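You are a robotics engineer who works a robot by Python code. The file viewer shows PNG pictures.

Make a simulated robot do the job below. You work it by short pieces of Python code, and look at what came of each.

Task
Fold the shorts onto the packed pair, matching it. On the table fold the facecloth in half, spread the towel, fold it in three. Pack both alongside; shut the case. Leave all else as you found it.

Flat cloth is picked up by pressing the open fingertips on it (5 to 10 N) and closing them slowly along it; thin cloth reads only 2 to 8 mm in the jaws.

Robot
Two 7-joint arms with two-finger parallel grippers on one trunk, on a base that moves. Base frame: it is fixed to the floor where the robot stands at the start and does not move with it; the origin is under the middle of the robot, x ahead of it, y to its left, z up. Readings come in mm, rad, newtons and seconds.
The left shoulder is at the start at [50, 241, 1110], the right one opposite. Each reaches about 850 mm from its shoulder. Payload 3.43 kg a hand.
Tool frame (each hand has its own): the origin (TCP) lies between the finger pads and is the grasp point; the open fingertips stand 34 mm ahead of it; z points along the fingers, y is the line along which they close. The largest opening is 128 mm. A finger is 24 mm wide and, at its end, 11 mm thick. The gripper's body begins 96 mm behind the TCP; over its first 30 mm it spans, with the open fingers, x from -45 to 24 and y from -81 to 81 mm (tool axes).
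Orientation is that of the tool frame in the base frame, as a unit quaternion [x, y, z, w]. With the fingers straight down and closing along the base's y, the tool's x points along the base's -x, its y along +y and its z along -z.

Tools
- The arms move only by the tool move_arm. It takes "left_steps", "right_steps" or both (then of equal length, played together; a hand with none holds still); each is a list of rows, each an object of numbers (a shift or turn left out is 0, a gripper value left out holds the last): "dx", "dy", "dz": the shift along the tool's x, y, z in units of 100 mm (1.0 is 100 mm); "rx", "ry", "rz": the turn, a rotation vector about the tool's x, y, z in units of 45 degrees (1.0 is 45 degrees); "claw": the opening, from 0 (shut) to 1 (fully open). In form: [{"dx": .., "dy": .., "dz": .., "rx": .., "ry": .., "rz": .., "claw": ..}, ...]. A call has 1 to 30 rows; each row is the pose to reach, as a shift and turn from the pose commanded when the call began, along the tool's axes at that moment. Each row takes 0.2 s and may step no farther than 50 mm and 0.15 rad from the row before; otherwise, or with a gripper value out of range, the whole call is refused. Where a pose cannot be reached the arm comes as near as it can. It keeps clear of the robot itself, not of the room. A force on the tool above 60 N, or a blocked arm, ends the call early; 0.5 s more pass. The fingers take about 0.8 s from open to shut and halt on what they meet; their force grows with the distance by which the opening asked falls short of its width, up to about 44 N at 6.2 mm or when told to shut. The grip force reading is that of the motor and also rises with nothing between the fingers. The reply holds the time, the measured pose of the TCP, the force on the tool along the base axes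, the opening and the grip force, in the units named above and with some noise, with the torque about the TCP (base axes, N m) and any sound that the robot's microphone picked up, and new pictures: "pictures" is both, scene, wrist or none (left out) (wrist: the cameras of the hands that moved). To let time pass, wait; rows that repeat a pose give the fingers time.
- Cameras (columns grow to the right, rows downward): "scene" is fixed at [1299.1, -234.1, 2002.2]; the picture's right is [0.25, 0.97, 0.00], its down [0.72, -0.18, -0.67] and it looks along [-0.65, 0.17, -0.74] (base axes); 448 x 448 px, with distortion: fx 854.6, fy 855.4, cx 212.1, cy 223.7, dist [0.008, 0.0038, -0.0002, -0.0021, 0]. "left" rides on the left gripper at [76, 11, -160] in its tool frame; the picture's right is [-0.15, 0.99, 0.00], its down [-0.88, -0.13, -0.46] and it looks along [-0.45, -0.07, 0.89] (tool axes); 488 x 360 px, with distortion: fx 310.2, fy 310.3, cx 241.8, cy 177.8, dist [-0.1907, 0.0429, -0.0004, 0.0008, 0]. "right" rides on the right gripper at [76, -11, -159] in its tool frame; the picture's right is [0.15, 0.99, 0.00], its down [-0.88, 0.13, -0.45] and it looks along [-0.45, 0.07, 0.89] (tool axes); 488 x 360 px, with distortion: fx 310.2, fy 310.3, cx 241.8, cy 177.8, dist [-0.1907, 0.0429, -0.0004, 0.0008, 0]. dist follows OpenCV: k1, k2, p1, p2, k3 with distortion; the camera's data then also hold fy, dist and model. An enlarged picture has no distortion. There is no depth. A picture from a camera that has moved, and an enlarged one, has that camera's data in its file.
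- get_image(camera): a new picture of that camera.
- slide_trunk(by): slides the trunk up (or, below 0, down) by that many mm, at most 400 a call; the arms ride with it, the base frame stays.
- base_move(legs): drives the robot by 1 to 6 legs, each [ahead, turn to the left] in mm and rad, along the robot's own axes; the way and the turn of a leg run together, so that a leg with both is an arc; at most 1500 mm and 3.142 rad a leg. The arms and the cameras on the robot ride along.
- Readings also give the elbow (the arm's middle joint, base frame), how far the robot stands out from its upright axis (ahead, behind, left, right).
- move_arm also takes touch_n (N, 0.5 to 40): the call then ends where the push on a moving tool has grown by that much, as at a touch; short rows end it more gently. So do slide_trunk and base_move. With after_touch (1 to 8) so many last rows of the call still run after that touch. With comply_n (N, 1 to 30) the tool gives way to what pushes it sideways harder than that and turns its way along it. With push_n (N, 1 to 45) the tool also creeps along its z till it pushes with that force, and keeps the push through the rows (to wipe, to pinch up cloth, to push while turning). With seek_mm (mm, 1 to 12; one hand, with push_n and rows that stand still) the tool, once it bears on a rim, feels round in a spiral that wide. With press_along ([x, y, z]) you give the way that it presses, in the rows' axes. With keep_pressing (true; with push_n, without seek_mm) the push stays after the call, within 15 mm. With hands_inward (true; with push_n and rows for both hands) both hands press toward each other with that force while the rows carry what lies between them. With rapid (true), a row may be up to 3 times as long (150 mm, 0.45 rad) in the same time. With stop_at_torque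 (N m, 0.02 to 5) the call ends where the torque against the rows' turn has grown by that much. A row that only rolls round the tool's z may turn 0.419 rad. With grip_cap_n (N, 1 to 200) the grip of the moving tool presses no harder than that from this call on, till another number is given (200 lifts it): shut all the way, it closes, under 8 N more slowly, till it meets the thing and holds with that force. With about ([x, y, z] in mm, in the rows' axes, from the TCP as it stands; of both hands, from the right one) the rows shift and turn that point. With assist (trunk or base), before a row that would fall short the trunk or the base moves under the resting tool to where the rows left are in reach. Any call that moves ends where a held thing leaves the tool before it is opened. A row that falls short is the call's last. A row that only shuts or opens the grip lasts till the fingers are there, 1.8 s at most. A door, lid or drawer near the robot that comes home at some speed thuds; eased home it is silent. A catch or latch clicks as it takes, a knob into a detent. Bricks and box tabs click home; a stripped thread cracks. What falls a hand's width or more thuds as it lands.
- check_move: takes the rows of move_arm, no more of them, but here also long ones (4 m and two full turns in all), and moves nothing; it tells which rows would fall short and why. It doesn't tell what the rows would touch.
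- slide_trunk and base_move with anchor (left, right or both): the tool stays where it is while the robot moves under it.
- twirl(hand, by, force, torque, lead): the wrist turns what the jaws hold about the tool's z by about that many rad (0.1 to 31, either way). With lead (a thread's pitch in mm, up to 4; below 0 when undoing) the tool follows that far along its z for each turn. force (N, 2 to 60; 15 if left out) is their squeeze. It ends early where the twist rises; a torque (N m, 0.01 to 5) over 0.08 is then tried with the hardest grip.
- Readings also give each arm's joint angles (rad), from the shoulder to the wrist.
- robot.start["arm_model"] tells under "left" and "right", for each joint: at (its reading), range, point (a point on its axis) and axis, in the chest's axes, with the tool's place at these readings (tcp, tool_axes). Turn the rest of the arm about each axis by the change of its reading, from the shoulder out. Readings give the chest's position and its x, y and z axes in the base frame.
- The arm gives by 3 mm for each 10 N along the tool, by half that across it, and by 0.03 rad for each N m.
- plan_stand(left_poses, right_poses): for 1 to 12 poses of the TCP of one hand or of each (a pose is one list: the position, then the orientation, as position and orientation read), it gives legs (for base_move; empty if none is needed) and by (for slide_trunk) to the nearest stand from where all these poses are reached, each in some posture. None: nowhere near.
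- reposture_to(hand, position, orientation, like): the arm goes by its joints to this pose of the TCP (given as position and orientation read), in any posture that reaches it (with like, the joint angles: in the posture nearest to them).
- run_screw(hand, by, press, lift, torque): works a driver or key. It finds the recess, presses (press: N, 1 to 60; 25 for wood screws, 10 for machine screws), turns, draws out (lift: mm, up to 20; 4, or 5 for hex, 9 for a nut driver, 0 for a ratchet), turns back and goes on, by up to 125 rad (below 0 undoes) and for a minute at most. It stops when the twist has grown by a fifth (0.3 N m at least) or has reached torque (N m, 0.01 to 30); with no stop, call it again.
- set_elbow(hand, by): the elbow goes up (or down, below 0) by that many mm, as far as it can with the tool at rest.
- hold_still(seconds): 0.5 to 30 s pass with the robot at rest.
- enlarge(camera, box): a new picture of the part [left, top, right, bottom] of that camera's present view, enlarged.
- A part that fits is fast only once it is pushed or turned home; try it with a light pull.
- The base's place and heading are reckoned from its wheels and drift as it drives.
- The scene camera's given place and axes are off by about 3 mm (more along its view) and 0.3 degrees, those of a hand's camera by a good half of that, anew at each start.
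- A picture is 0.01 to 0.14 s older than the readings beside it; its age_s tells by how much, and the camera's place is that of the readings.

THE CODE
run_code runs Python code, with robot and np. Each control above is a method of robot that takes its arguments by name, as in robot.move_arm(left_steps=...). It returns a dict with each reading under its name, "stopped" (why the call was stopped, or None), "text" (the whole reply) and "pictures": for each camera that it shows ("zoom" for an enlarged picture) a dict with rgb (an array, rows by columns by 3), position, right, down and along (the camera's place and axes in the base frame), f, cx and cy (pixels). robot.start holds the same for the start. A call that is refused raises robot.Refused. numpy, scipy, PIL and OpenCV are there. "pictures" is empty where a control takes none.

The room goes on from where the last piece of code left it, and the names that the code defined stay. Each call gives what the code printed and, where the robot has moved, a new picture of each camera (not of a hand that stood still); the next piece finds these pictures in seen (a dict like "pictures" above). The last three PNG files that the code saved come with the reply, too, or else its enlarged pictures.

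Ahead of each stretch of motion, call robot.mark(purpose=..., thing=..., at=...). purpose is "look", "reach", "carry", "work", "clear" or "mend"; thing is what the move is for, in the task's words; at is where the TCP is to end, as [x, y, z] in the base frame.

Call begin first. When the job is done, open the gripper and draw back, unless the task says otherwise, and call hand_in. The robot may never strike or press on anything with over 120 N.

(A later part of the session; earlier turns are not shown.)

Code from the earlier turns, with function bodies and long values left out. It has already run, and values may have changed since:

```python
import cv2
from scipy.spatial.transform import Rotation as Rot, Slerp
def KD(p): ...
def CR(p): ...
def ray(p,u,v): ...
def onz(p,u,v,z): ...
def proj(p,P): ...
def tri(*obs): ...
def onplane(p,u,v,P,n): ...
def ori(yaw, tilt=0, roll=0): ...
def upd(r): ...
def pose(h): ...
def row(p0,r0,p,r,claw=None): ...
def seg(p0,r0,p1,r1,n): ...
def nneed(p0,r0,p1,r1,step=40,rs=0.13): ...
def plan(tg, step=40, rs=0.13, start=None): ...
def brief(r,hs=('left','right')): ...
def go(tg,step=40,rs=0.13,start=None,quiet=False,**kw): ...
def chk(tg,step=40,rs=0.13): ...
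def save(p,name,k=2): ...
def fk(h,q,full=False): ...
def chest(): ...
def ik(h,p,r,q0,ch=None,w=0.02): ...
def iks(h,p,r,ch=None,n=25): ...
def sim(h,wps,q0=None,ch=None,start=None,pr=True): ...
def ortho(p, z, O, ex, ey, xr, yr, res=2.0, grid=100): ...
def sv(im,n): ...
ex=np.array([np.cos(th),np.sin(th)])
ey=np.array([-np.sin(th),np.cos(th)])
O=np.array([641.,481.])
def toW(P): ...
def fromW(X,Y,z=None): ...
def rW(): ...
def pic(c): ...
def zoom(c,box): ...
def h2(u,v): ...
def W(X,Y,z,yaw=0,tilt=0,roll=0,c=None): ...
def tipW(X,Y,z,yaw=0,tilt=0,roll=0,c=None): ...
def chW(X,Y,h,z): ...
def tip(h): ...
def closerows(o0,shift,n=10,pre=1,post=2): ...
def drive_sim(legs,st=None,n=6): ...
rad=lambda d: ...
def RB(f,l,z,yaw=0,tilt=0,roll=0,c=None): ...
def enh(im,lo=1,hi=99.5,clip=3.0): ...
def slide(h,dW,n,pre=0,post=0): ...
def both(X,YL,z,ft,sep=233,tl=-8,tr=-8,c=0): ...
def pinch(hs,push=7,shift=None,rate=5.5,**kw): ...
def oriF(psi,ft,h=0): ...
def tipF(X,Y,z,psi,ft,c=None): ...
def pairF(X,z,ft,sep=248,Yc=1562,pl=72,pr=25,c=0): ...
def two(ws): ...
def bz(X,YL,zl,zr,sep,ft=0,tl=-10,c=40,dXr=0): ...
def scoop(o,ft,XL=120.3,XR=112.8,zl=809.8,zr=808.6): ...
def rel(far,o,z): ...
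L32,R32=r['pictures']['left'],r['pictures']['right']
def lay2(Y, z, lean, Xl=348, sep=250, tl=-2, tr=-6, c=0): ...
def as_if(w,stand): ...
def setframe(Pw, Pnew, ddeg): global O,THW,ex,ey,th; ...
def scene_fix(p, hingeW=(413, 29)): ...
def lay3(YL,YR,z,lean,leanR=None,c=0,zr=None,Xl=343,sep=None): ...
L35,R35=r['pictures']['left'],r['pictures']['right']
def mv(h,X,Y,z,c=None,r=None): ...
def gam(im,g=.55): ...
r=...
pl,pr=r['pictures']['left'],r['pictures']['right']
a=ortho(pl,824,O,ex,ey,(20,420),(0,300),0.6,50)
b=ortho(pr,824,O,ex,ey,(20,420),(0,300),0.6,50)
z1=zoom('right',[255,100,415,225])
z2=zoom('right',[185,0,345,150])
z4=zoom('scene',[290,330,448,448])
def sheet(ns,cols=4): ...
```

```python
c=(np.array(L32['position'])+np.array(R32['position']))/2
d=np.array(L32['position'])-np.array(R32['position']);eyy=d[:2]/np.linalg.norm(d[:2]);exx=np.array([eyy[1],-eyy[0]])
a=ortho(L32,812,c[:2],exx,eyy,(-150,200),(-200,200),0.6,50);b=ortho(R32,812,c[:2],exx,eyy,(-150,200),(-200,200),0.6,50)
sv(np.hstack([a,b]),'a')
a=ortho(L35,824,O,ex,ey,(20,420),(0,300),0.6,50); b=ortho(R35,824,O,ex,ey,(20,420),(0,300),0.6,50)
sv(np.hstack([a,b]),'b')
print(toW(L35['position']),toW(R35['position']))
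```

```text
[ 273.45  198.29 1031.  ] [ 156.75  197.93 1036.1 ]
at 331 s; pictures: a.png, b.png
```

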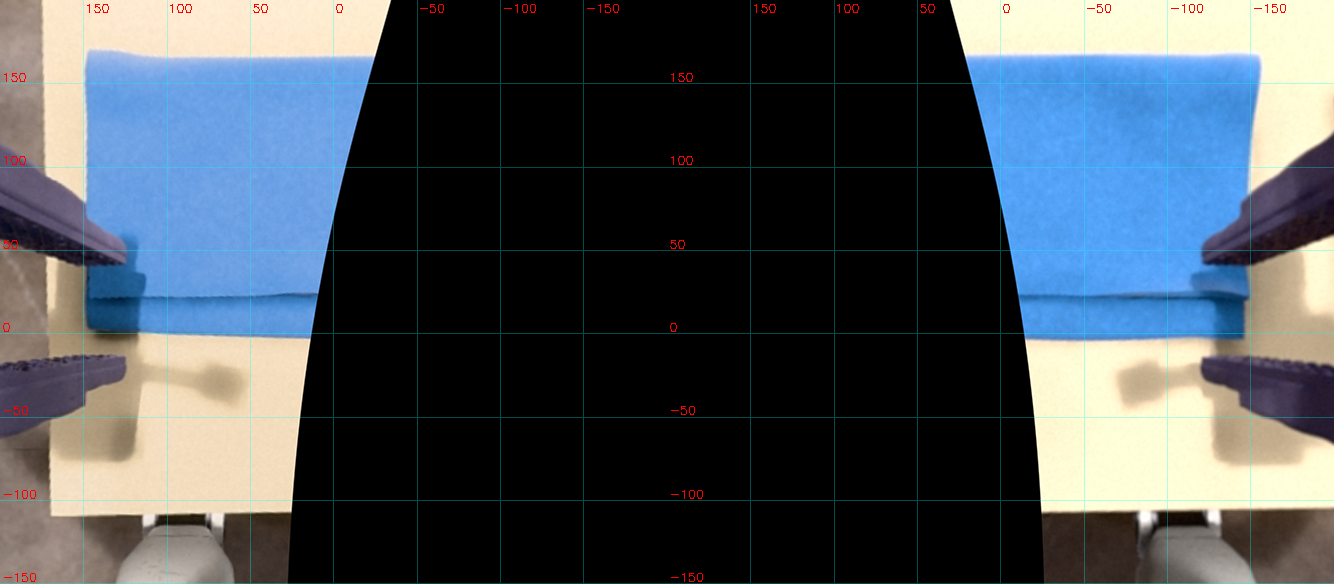

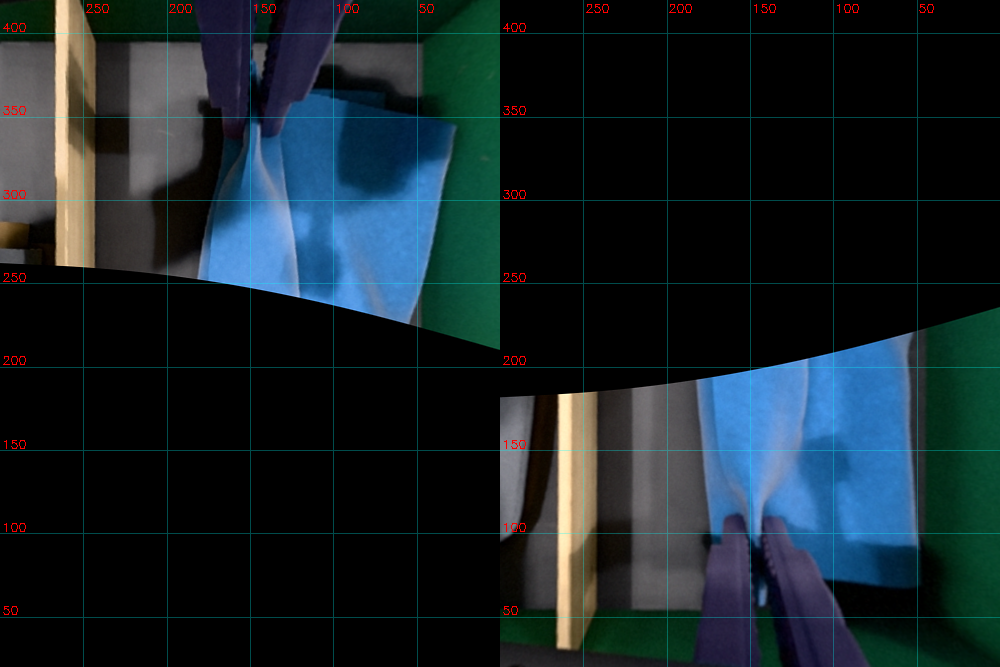

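```python
tl_,tr_=tip('left'),tip('right')
tg={'left':[mv('left',tl_[0],tl_[1]-2,850),mv('left',325,190,1040,46)],'right':[mv('right',tr_[0],tr_[1]-3,850),mv('right',85,190,1040,46)]}
robot.mark(purpose='clear',thing='towel',at=list(map(float,tg['right'][-1][0])))
r=go(tg,step=35,pictures='both')
pl,pr=r['pictures']['left'],r['pictures']['right']
a=ortho(pl,824,O,ex,ey,(20,420),(0,300),0.6,50); b=ortho(pr,824,O,ex,ey,(20,420),(0,300),0.6,50)
sv(np.hstack([a,b]),'o')
z4=zoom('scene',[280,300,448,448]);sv(cv2.resize(z4['rgb'],None,fx=2,fy=2,interpolation=cv2.INTER_CUBIC),'z3')
```

```text
t 333.1 stopped: None
  left [737.1, 84.0, 1071.9] F [0.0, 0.2, -1.0] open 46.1 grip 0.0 q [1.695, 0.78, -1.496, 1.414, -1.436, 1.618, -1.88] elb [1062.0, 96.0, 1253.0]
  right [808.6, 317.6, 1070.5] F [1.2, -1.4, -1.2] open 46.1 grip 0.1 q [1.836, -0.164, -1.536, 1.593, -1.463, 1.642, 1.14] elb [633.0, 542.0, 1302.0]
  left joints allow a turn about the tool's z of [1.047, -4.887]
  right joints allow a turn about the tool's z of [1.92, -4.014]
  trunk travel left (down, up) [-392.0, 9.0]
  robot x, y, heading [1005.5, 621.3, -2.471]
  stands out [600.0, 280.0, 510.0, 300.0]
  chest position [1006.6, 620.2, 1222.3]
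at 333 s; pictures: scene, right, left, o.png, z3.png
```

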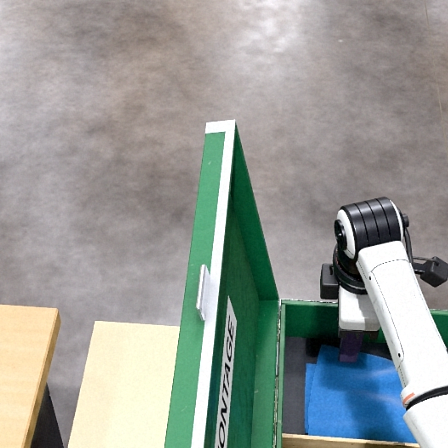

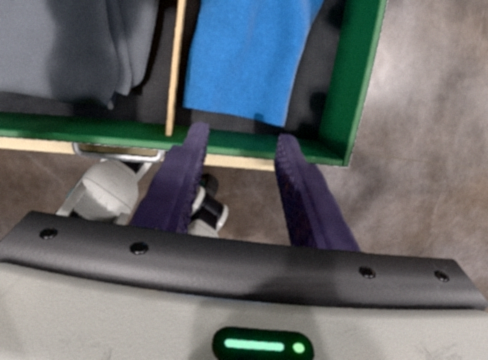

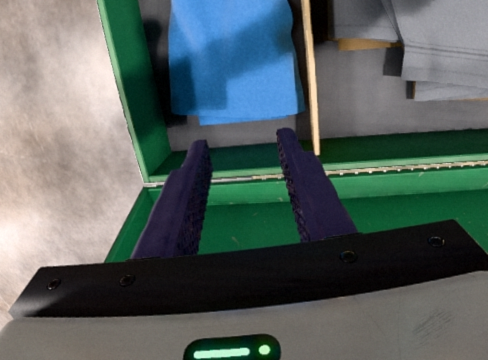

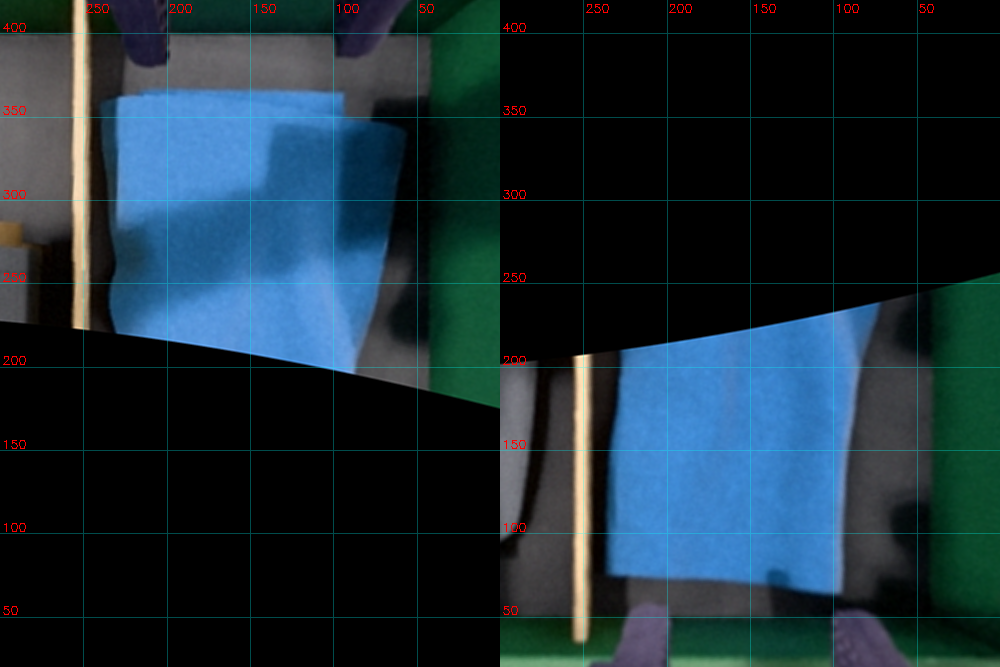

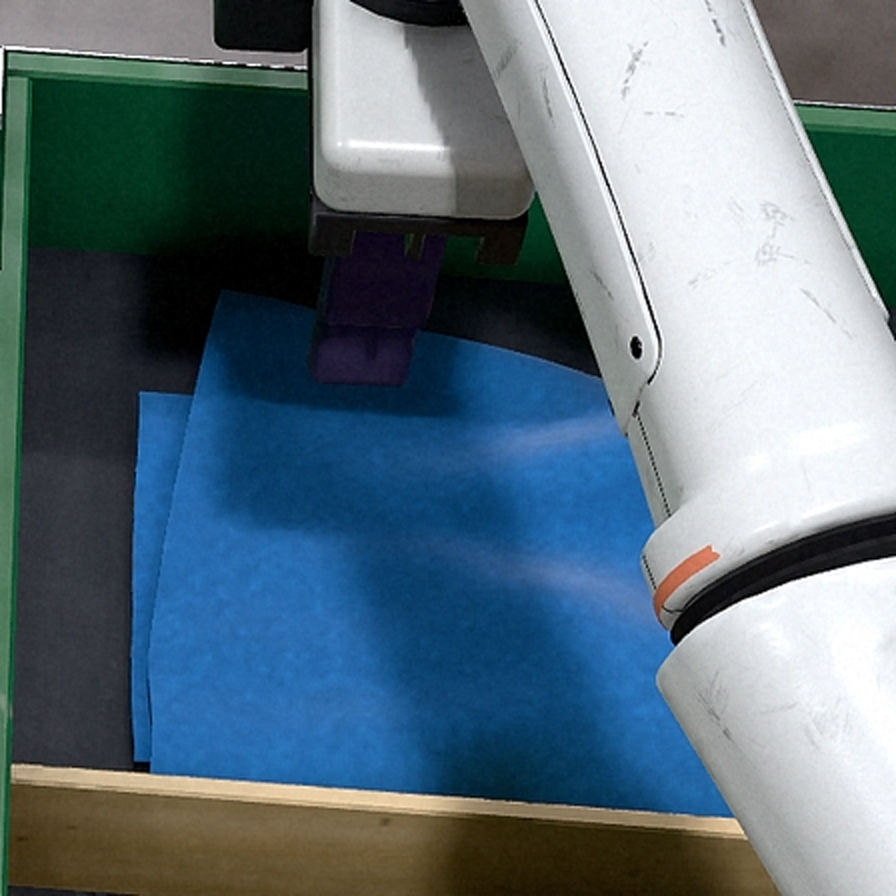

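```python
ST=(-235,1190,0)
wl,wr=both(130,1190+121.5,1060,0,sep=243,tl=-5,tr=-5,c=44)
tl_,tr_=as_if(wl,ST),as_if(wr,ST)
def mid(h,w,f=.5,up=0):
    p,rr=pose(h);return (p+(w[0]-p)*f+[0,0,up],rr*Rot.from_rotvec((rr.inv()*w[1]).as_rotvec()*f),w[2])
tg={'left':[tl_],'right':[tr_]}
print(toW(tl_[0]),toW(tr_[0]))
chk(tg)
legs=[[-190,rad(-55)],[-880,0],[190,rad(90)]]
for s in drive_sim(legs,n=3): print(np.round(s))
```

```text
[ 105.86  192.75 1093.87] [ -37.19  -10.96 1093.87]
every row is in reach
[-310.  345.  -53.]
[-339.  401.  -72.]
[-349.  464.  -90.]
[-349.  757.  -90.]
[-348. 1050.  -90.]
[-348. 1344.  -90.]
[-331. 1282.  -60.]
[-287. 1238.  -30.]
[-226. 1221.   -0.]
at 333 s; pictures: scene
```

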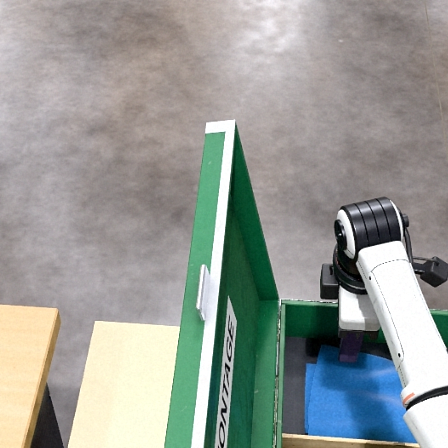

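```python
robot.mark(purpose='reach',thing='facecloth',at=list(map(float,both(125,1311,840,0,sep=243)[0][0])))
r=go(tg,step=45,rs=.14)
r=upd(robot.base_move(legs=[[-200,rad(-55)],[-840,0]]));print(r['stopped'],rW())
X,Y,h=rW()
```

```text
t 335.2 stopped: None
  left [797.3, 296.3, 1094.2] F [0.5, -1.1, -0.4] open 43.0 grip 0.1 q [1.84, 0.724, -1.499, 2.068, -1.26, 1.604, -0.202] elb [1050.0, 104.0, 1288.0]
  right [642.1, 491.7, 1094.0] F [0.1, -1.6, -0.4] open 43.0 grip 0.1 q [1.695, 0.717, -1.337, 2.07, -1.318, 1.71, -0.178] elb [509.0, 775.0, 1256.0]
  left joints allow a turn about the tool's z of [2.793, -3.316]
  right joints allow a turn about the tool's z of [3.316, -2.793]
  trunk travel left (down, up) [-392.0, 9.0]
  robot x, y, heading [1005.5, 621.3, -2.471]
  stands out [430.0, 280.0, 490.0, 490.0]
  chest position [1006.8, 620.0, 1221.3]
None [-365.24 1316.13  -88.77]
at 342 s; pictures: scene, right, left
```

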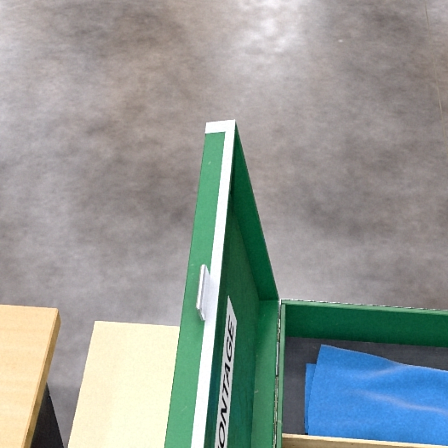

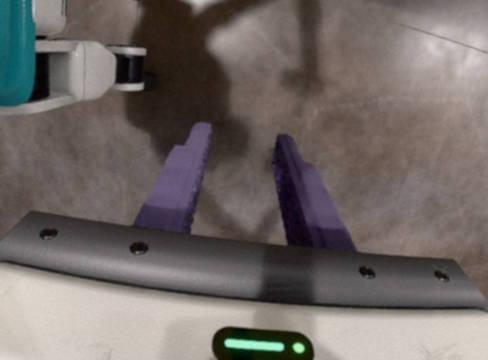

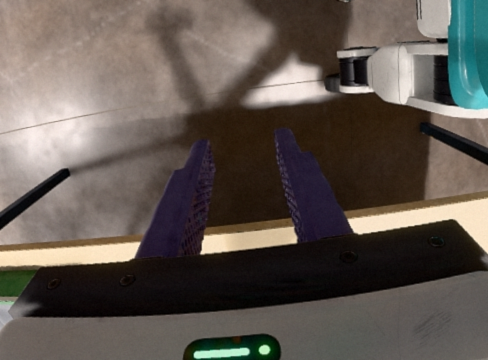

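```python
legs=[[180,rad(88.8)]];print(np.round(drive_sim(legs)[-1]))
r=upd(robot.base_move(legs=legs));print(r['stopped'],rW())
pl,pr=pic('left'),pic('right')
a=ortho(pl,806,O,ex,ey,(-60,400),(950,1450),0.8,50); b=ortho(pr,806,O,ex,ey,(-60,400),(950,1450),0.8,50)
sv(np.hstack([a,b]),'o')
z4=zoom('scene',[280,300,448,448]);sv(cv2.resize(z4['rgb'],None,fx=2,fy=2,interpolation=cv2.INTER_CUBIC),'z3')
print(tip('left'),tip('right'))
```

```text
[-249. 1202.    0.]
None [-246.75 1203.44   -0.13]
[ 116.07 1324.54 1060.73] [ 115.82 1080.43 1059.73]
at 346 s; pictures: scene, right, left, o.png, z3.png
```

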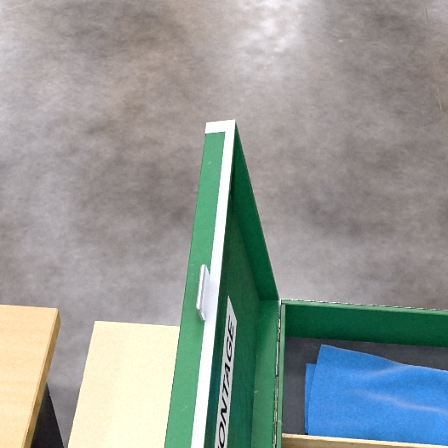

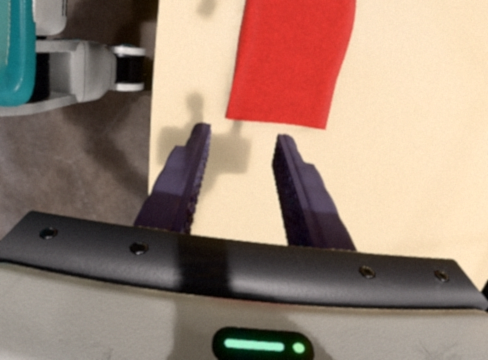

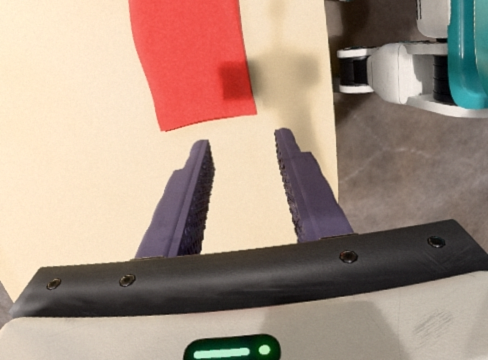

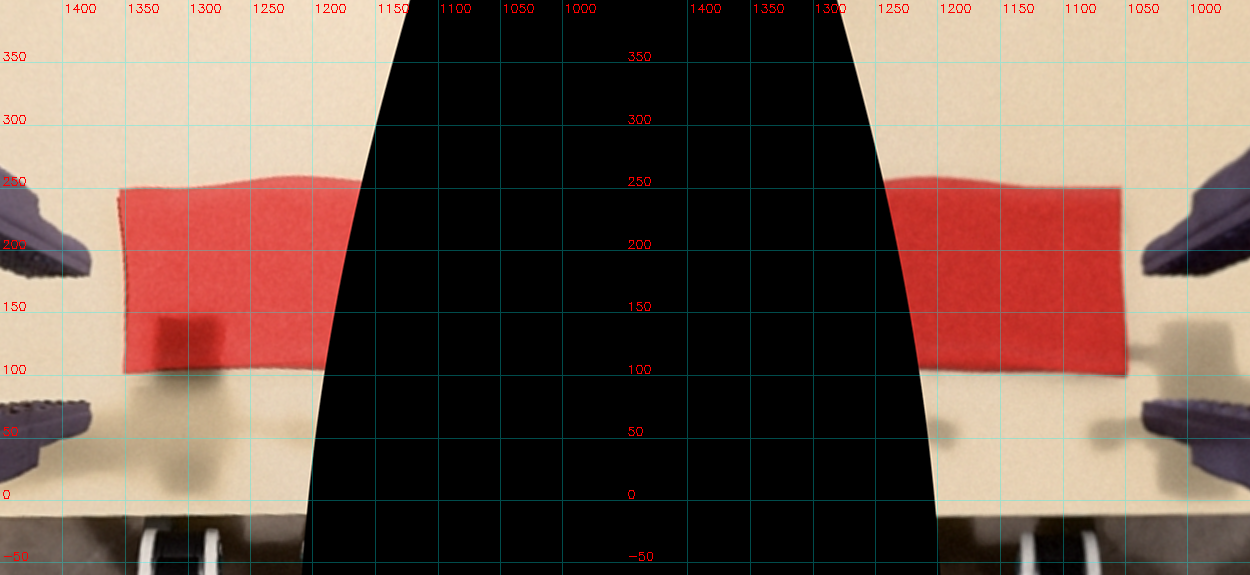

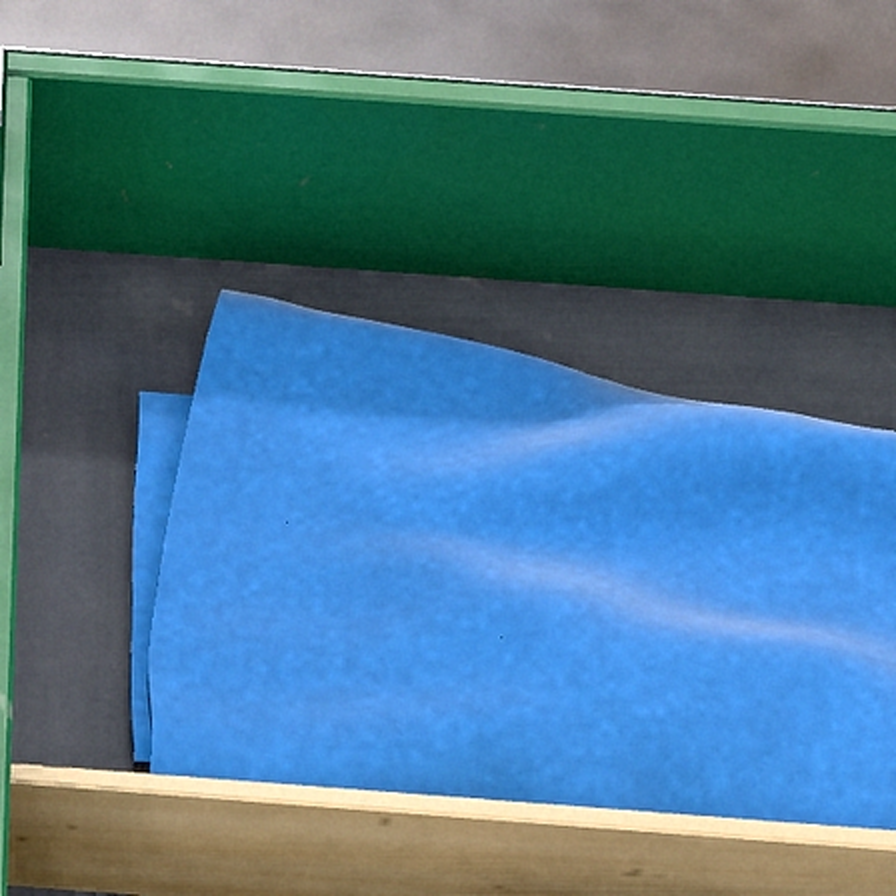

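```python
import linecache
ks=sorted([k for k in linecache.cache if k.startswith('code')],key=lambda s:int(s[4:]))
print(ks)
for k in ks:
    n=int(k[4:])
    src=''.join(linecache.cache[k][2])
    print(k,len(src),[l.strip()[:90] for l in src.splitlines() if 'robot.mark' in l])
```

```text
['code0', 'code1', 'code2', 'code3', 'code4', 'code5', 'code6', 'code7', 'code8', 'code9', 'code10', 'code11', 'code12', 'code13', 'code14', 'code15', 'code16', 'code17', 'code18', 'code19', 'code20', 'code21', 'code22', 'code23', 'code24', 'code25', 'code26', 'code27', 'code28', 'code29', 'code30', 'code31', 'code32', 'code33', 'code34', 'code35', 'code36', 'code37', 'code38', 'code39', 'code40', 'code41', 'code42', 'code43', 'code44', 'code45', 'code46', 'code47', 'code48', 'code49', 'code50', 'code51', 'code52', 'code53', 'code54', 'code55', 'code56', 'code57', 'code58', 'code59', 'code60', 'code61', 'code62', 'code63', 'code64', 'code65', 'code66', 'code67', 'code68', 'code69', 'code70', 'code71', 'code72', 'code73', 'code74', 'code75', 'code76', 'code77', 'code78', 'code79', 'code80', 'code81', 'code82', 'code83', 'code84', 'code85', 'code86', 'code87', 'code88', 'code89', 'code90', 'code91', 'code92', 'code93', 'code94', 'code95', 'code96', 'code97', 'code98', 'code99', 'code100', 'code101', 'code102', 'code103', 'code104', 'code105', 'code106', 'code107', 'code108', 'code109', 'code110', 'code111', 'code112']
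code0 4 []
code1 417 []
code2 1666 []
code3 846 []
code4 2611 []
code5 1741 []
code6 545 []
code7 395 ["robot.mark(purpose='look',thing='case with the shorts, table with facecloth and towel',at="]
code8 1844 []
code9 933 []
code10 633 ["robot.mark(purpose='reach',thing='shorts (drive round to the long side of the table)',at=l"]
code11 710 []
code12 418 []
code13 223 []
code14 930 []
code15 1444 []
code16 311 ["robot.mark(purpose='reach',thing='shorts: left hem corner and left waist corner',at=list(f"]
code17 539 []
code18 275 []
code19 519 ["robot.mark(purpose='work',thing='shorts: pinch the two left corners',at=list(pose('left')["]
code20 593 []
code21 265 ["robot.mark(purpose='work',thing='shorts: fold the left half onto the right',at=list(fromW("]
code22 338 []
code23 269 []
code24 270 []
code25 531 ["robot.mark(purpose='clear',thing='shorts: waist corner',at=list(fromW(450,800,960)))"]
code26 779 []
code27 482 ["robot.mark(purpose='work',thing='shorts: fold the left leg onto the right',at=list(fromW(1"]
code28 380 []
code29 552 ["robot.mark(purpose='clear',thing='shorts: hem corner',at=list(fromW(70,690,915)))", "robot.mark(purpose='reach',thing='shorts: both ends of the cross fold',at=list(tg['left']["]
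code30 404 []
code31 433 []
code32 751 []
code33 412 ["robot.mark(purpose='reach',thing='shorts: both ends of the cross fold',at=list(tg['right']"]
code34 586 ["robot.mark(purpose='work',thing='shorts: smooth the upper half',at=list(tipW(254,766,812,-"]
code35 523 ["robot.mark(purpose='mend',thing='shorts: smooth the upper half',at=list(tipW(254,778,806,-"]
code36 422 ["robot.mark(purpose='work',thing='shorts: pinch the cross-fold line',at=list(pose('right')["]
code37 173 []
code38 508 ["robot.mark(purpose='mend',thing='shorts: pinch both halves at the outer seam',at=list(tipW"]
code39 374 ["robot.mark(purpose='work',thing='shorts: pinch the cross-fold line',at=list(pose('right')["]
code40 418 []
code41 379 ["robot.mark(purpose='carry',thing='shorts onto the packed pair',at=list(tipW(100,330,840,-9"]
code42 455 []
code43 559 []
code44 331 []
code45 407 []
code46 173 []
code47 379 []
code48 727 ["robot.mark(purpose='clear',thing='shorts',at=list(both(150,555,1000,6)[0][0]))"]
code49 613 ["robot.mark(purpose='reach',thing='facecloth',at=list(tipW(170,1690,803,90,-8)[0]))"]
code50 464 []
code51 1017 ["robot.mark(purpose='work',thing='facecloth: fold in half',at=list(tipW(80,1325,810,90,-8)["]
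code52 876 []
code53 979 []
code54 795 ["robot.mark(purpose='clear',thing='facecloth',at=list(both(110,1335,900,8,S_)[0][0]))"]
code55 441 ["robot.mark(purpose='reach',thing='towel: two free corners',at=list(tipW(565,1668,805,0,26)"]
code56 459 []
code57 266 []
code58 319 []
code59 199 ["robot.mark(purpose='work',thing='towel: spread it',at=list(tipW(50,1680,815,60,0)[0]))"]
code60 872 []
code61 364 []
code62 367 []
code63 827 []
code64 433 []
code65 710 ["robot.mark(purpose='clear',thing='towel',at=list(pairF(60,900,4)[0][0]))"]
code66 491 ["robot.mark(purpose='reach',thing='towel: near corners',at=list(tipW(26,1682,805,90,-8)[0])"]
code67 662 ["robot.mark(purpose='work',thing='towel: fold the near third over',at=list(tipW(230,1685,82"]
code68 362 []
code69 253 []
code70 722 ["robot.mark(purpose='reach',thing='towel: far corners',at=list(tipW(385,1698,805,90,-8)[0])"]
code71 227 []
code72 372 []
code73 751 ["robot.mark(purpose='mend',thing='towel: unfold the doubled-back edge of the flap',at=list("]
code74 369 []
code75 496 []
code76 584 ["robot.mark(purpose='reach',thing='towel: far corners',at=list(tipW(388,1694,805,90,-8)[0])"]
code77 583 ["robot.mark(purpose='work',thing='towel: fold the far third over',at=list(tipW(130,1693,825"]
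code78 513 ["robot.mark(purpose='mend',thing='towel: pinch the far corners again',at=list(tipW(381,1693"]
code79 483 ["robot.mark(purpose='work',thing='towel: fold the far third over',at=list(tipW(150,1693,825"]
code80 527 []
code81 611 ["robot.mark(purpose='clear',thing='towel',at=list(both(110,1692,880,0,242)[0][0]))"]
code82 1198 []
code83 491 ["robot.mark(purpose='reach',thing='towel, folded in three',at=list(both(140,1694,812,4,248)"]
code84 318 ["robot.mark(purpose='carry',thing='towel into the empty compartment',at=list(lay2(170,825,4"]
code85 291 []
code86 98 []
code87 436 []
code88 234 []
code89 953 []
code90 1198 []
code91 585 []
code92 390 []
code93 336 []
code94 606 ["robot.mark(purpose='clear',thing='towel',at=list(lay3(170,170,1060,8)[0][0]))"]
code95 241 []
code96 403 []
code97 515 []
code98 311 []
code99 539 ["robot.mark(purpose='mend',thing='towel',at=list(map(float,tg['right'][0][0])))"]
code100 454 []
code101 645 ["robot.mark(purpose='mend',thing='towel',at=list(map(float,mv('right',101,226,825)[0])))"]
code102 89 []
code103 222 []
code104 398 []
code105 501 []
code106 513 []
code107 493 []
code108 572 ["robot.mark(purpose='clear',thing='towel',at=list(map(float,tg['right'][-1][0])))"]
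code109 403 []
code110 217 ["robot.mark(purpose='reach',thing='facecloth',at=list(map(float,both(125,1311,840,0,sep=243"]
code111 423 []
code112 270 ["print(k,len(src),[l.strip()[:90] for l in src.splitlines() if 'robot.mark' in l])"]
at 346 s; pictures: none, as the robot has not moved
```

```python
import time
def t2(Xc,Y,z,sep,tilt=0,out=4,c=0,dY=0,dz=0):
    # at the case: jaws close along X, cameras on the wall side; left far, right near
    return tipW(Xc+sep/2,Y+dY,z+dz,90,tilt,out,c),tipW(Xc-sep/2,Y,z,90,tilt,-out,c)
def f2(X,Yc,z,sep,ft=0,out=4,c=0):
    # at the table: jaws close along Y, cameras on the far side; ft>0 fingers point ahead
    return tipW(X,Yc+sep/2,z,180,-ft,out,c),tipW(X,Yc-sep/2,z,180,-ft,-out,c)
SC=(-264.5,300.6,-35.1)
def AS(ws,st): return [(as_if(a,st),as_if(b,st)) for a,b in ws]
def test(ws,pr=False,step=60,rs=.2):
    tg=two(ws);n=len(plan(tg,step,rs)['left_steps'])
    while n>30:
        step*=1.2;rs*=1.2;n=len(plan(tg,step,rs)['left_steps'])
    print(n,robot.check_move(**plan(tg,step,rs))['text'][:500])
    if pr:
        for h in tg: sim(h,tg[h])
a=t2(219,229,810,228,8);print([ (toW(w[0]+w[1].apply([0,0,-200]))).round() for w in a])
P1=AS([t2(219,200,1040,228,6,c=46),t2(219,229,812,228,8,c=46),t2(219,229,812,196,8),t2(219,150,1000,200,0),t2(219,80,1250,200,-20)],SC)
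test(P1,True)
```

```text
[array([ 349.,  196., 1041.]), array([  89.,  196., 1041.])]
27 every row is in reach
   left [1957. -254. 1074.] [ 1.78  0.56 -1.67  1.12 -1.39  1.79 -0.4 ] err 0.0 0.0
   left [1984. -245.  846.] [ 1.42  0.58 -1.79  1.11 -1.54  1.4  -0.42] err 0.0 0.0
   left [1979. -230.  846.] [ 1.42  0.6  -1.8   1.19 -1.56  1.39 -0.36] err 0.0 0.0
   left [1909. -255. 1034.] [ 1.7   0.52 -1.65  1.14 -1.4   1.63 -0.34] err 0.0 0.0
   left [1853. -274. 1282.] [ 2.03  0.32 -1.45  0.65 -1.25  1.81 -0.47] err 0.0 0.0
   right [1884.  -33. 1074.] [ 1.86 -0.05 -1.59  1.52 -1.28  1.43  2.53] err 0.0 0.0
   right [1910.  -24.  846.] [ 1.47 -0.17 -1.93  1.43 -1.61  1.06  2.58] err 0.0 0.0
   right [1915.  -40.  846.] [ 1.46 -0.2  -1.92  1.35 -1.58  1.07  2.52] err 0.0 0.0
   right [1844.  -61. 1034.] [ 1.83 -0.03 -1.69  1.5  -1.36  1.42  2.47] err 0.0 0.0
   right [1789.  -80. 1282.] [ 2.28 -0.18 -1.56  1.01 -1.25  1.97  2.14] err 0.0 0.0
at 346 s; pictures: scene
```

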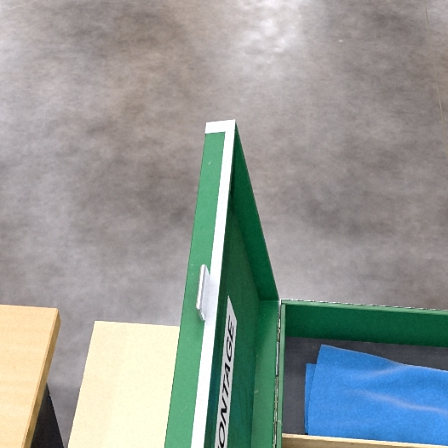

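```python
robot.mark(purpose='mend',thing='towel: its layers slid and one fold rolled under; take it out to refold',at=list(map(float,t2(219,229,812,228,8)[0][0])))
legs=[[-180,rad(-88.8)],[840,0],[200,rad(54)]];print(np.round(drive_sim(legs)[-1]))
r=upd(robot.base_move(legs=legs));print(r['stopped'],rW())
pl,pr=pic('left'),pic('right')
sv(np.hstack([ortho(p,900,O,ex,ey,(-100,400),(-100,400),.8,50) for p in(pl,pr)]),'a')
```

```text
[-256.  308.  -35.]
None [-253.59  287.48  -34.33]
at 357 s; pictures: scene, right, left, a.png
```

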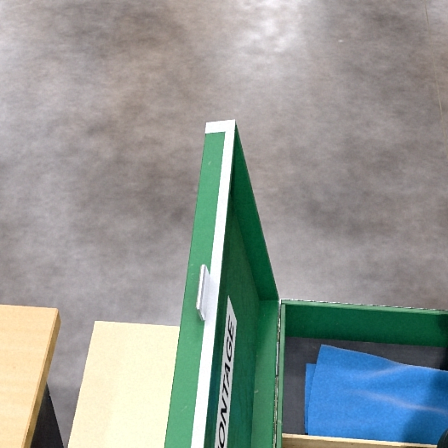

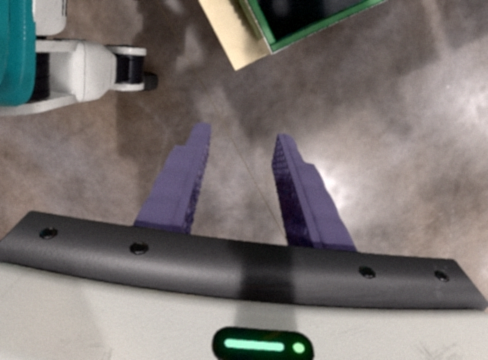

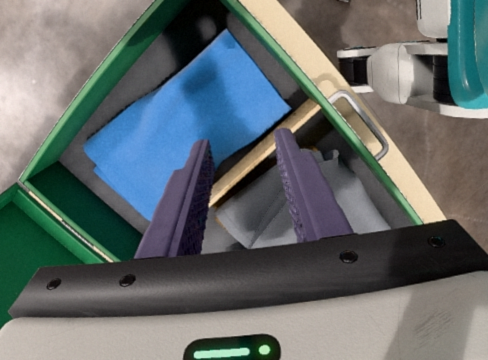

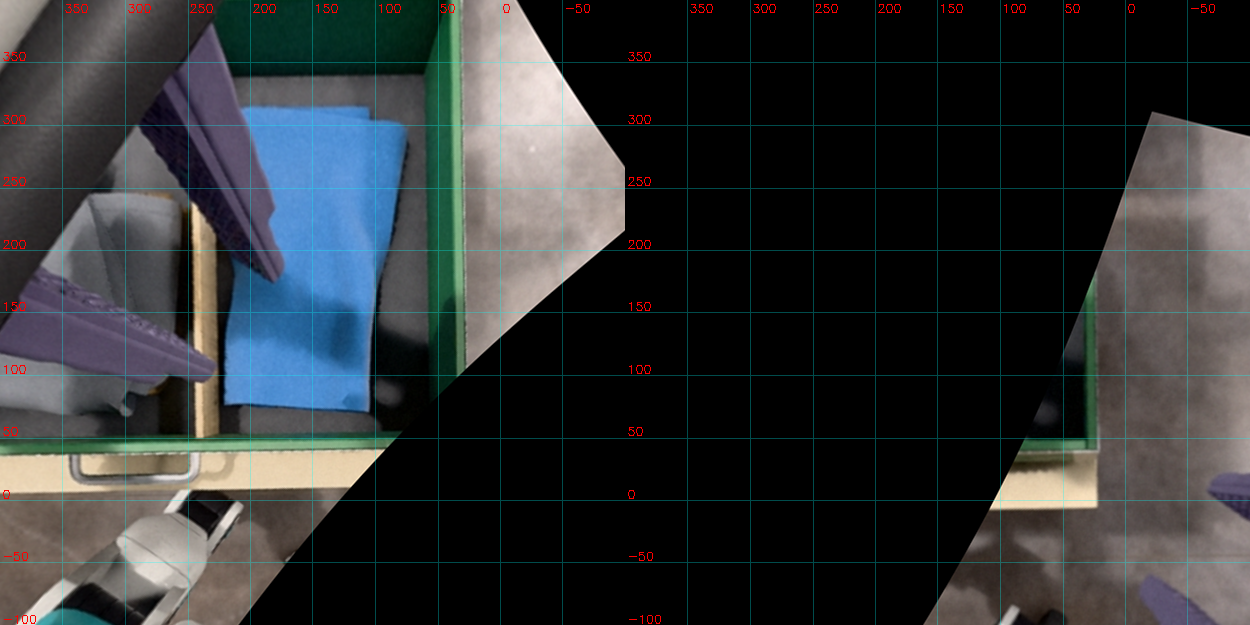

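```python
setframe((39,24),(35,30),0.8);print(rW())
ws=[t2(219,205,1010,232,6,c=46),t2(219,218,900,232,8,c=46)]
test(ws,step=45,rs=.14)
r=go(two(ws),step=45,rs=.14,pictures='wrist');print(tip('left'),tip('right'))
L40,R40=r['pictures']['left'],r['pictures']['right']
sv(np.hstack([ortho(p,820,O,ex,ey,(20,420),(0,320),.6,50) for p in(L40,R40)]),'a')
```

```text
[-253.88  297.53  -35.13]
22 every row is in reach
t 362.5 stopped: None
  left [748.5, 67.6, 933.6] F [-0.6, -0.3, -0.4] open 46.1 grip 0.1 q [1.564, 0.628, -1.744, 1.244, -1.497, 1.559, -0.346] elb [1006.0, 100.0, 1216.0]
  right [811.9, 294.4, 933.7] F [1.1, -1.5, -0.3] open 46.1 grip 0.0 q [1.604, -0.082, -1.773, 1.604, -1.539, 1.21, 2.632] elb [591.0, 540.0, 1228.0]
  left joints allow a turn about the tool's z of [2.618, -3.316]
  right joints allow a turn about the tool's z of [0.349, -5.585]
  trunk travel left (down, up) [-393.0, 8.0]
  robot x, y, heading [989.6, 614.6, -2.458]
  stands out [620.0, 280.0, 470.0, 300.0]
  chest position [991.6, 613.2, 1221.6]
[335.61 218.   900.02] [105.04 217.6  900.11]
at 363 s; pictures: scene, right, left, a.png
```

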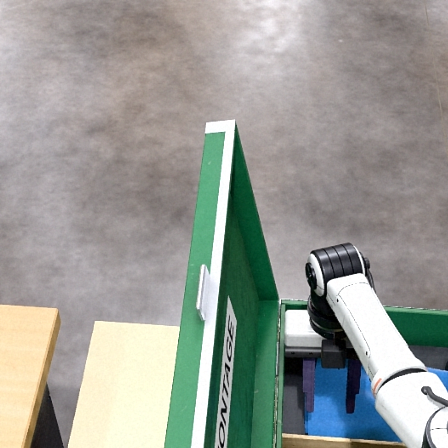

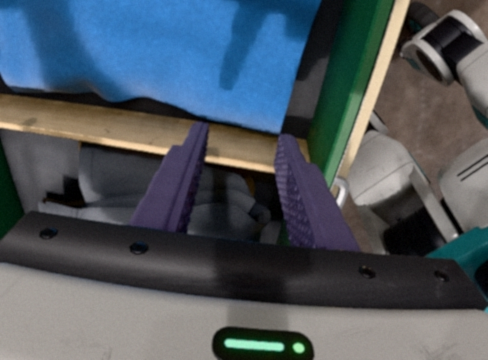

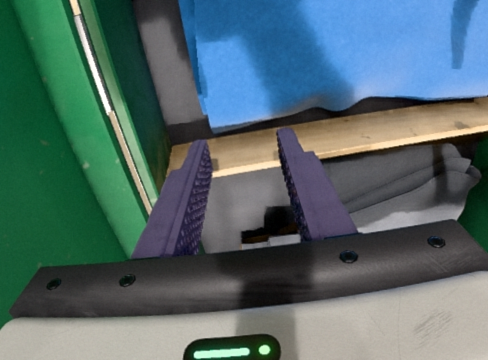

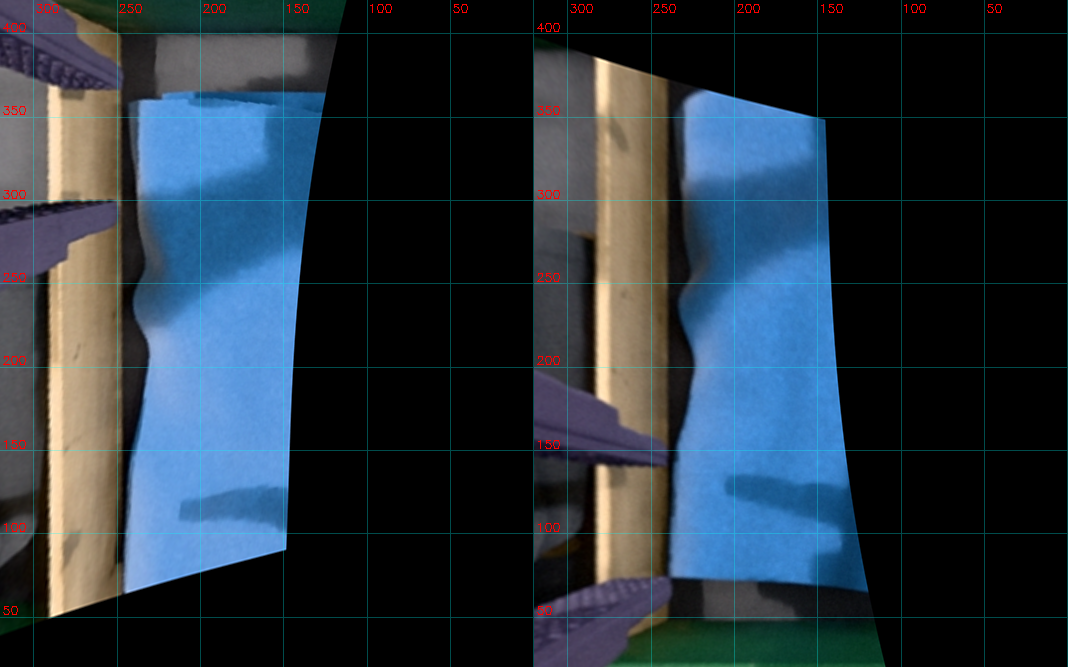

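```python
ws=[t2(216.5,229,828,221,8,c=46)]
r=go(two(ws),step=20,pictures='wrist',touch_n=8);print(tip('left'),tip('right'))
L41,R41=r['pictures']['left'],r['pictures']['right']
a=zoom('left',[160,60,340,190])['rgb'];b=zoom('right',[150,60,330,190])['rgb']
sv(cv2.resize(np.hstack([a,b]),None,fx=1.6,fy=1.6,interpolation=cv2.INTER_CUBIC),'b')
sv(np.hstack([ortho(L41,814,O,ex,ey,(260,400),(160,290),.25,10),ortho(R41,814,O,ex,ey,(40,180),(160,290),.25,10)]),'a')
```

```text
t 366.0 stopped: None
  left [761.3, 72.8, 861.4] F [0.1, 0.9, 0.7] open 46.1 grip 0.1 q [1.44, 0.634, -1.777, 1.25, -1.562, 1.426, -0.337] elb [1010.0, 101.0, 1184.0]
  right [823.2, 291.1, 862.3] F [0.4, -2.3, 1.6] open 46.1 grip 0.0 q [1.473, -0.138, -1.881, 1.517, -1.644, 1.108, 2.625] elb [605.0, 531.0, 1186.0]
  left joints allow a turn about the tool's z of [2.618, -3.316]
  right joints allow a turn about the tool's z of [0.349, -5.585]
  trunk travel left (down, up) [-393.0, 8.0]
  robot x, y, heading [989.6, 614.6, -2.458]
  stands out [610.0, 280.0, 480.0, 300.0]
  chest position [991.8, 613.3, 1221.7]
[327.34 229.02 827.82] [105.12 229.58 828.73]
at 366 s; pictures: scene, right, left, b.png, a.png
```

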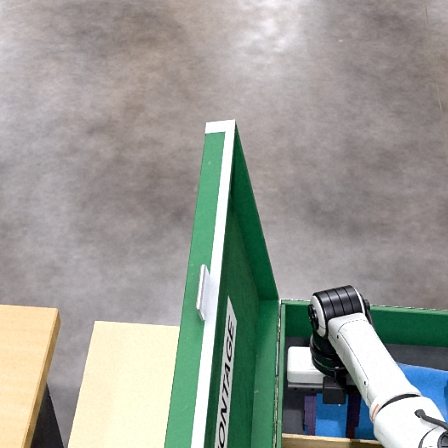

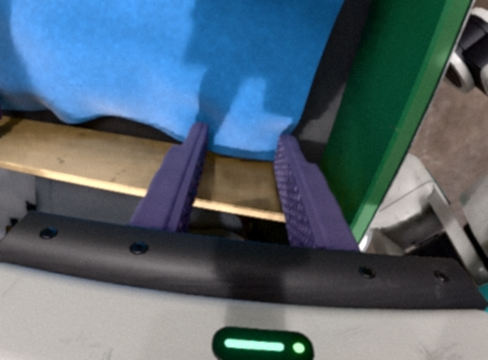

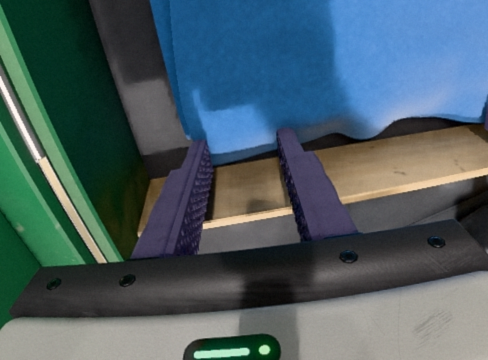

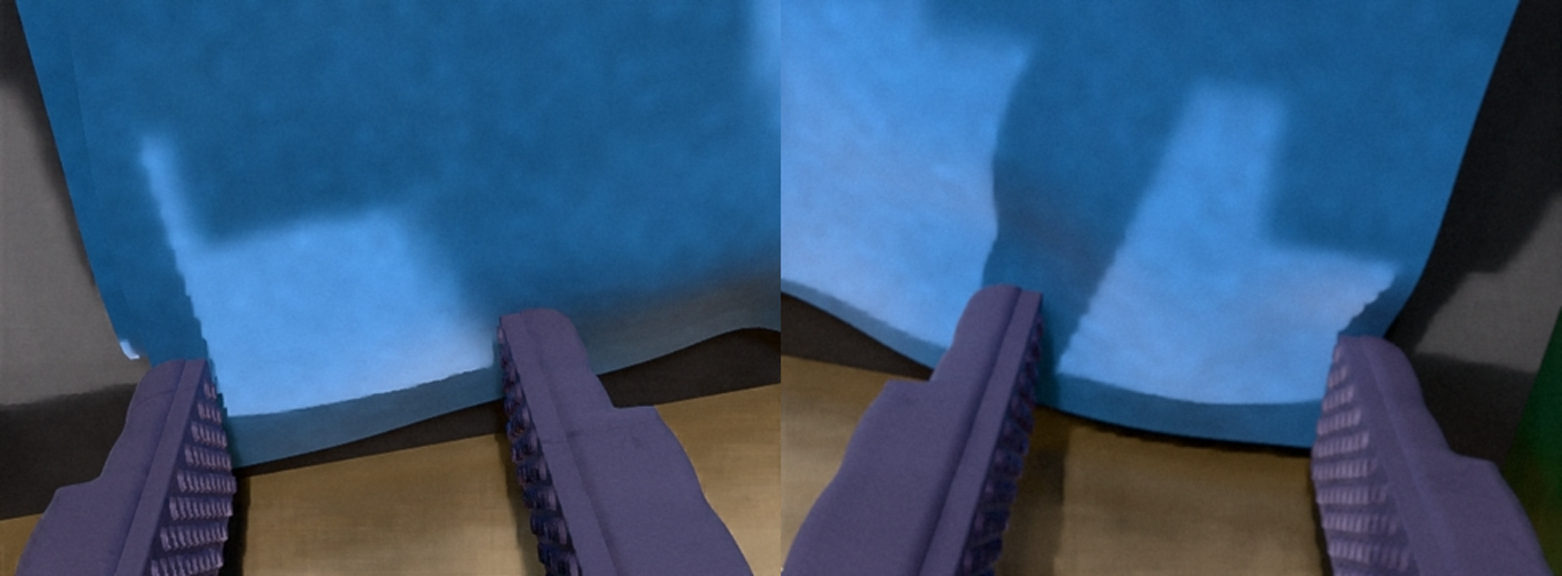

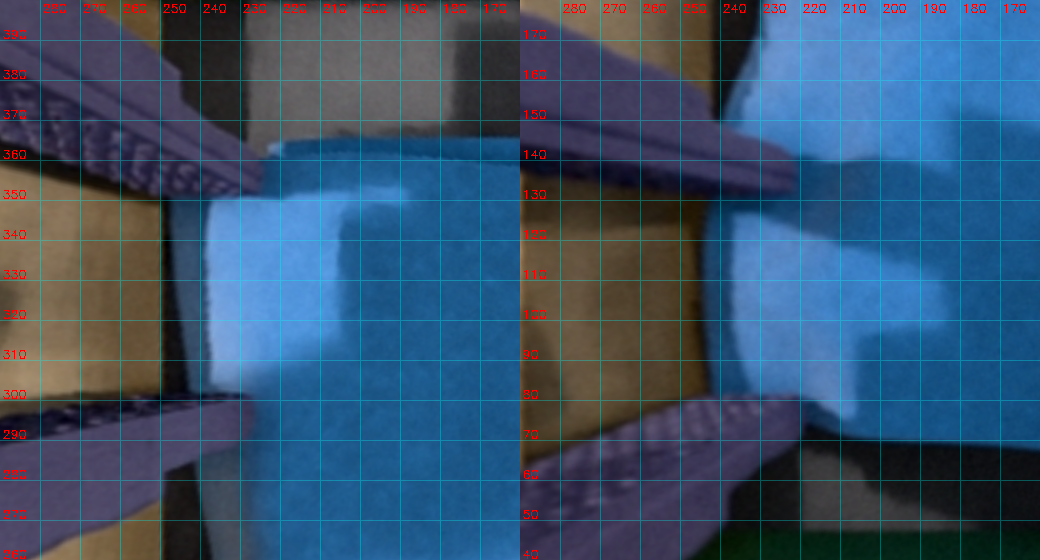

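```python
r=upd(robot.move_arm(left_steps=slide('left',(-1,5.5,-7),2,post=6),right_steps=slide('right',(2,3.5,-6),2,post=6),push_n=7,pictures='wrist'))
print(r['stopped'],tip('left').round(1),tip('right').round(1),r['left_ft_force'],r['right_ft_force'])
a=zoom('left',[160,60,340,190])['rgb'];b=zoom('right',[150,60,330,190])['rgb']
sv(cv2.resize(np.hstack([a,b]),None,fx=1.6,fy=1.6,interpolation=cv2.INTER_CUBIC),'b')
```

```text
None [326.  233.5 817.6] [107.1 232.9 820.6] [-2.2, 1.7, 6.4] [0.2, -2.0, 6.8]
at 368 s; pictures: scene, right, left, b.png
```

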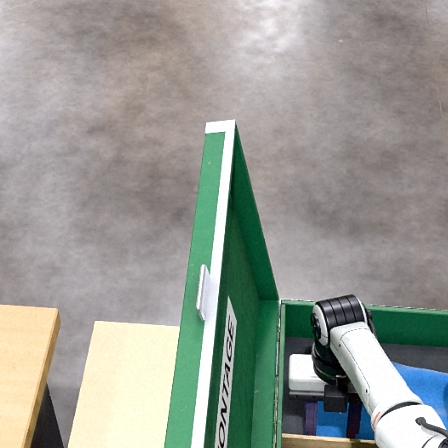

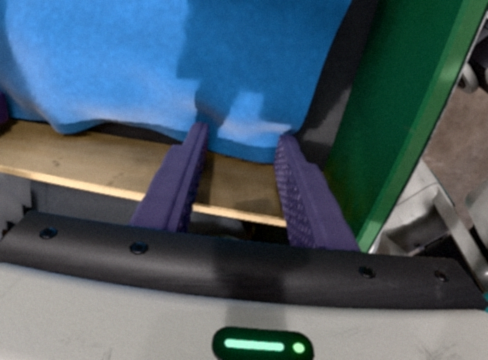

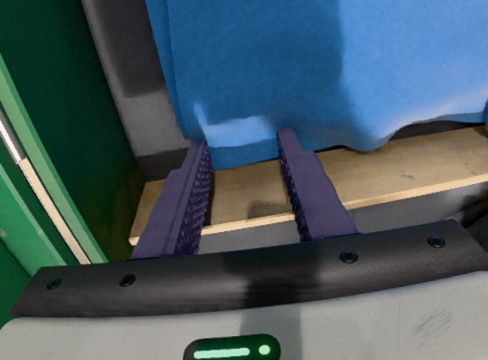

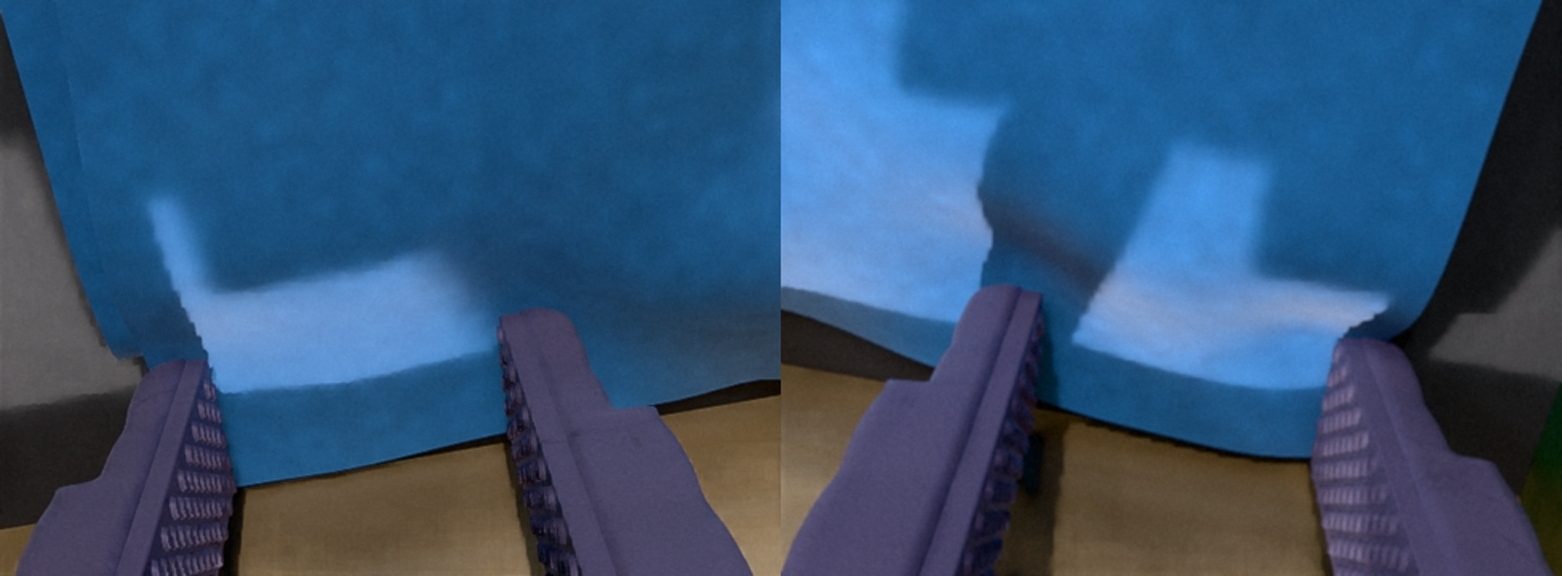

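```python
print(pose('left')[1].apply([0,1,0])[:2]@ex,pose('right')[1].apply([0,1,0])[:2]@ex)
r=pinch(['left','right'],push=6,shift={'left':12,'right':-12},rate=5)
a=zoom('left',[130,30,370,200])['rgb'];b=zoom('right',[120,30,360,200])['rgb']
sv(cv2.resize(np.hstack([a,b]),None,fx=1.6,fy=1.6,interpolation=cv2.INTER_CUBIC),'b')
```

```text
-0.9981405518244187 -0.9974155507401019
None [('left', 4.1, 35.8, array([315.3, 234.7, 816.3])), ('right', 8.2, 32.5, array([118.7, 234.1, 818.8]))]
at 371 s; pictures: scene, right, left, b.png
```

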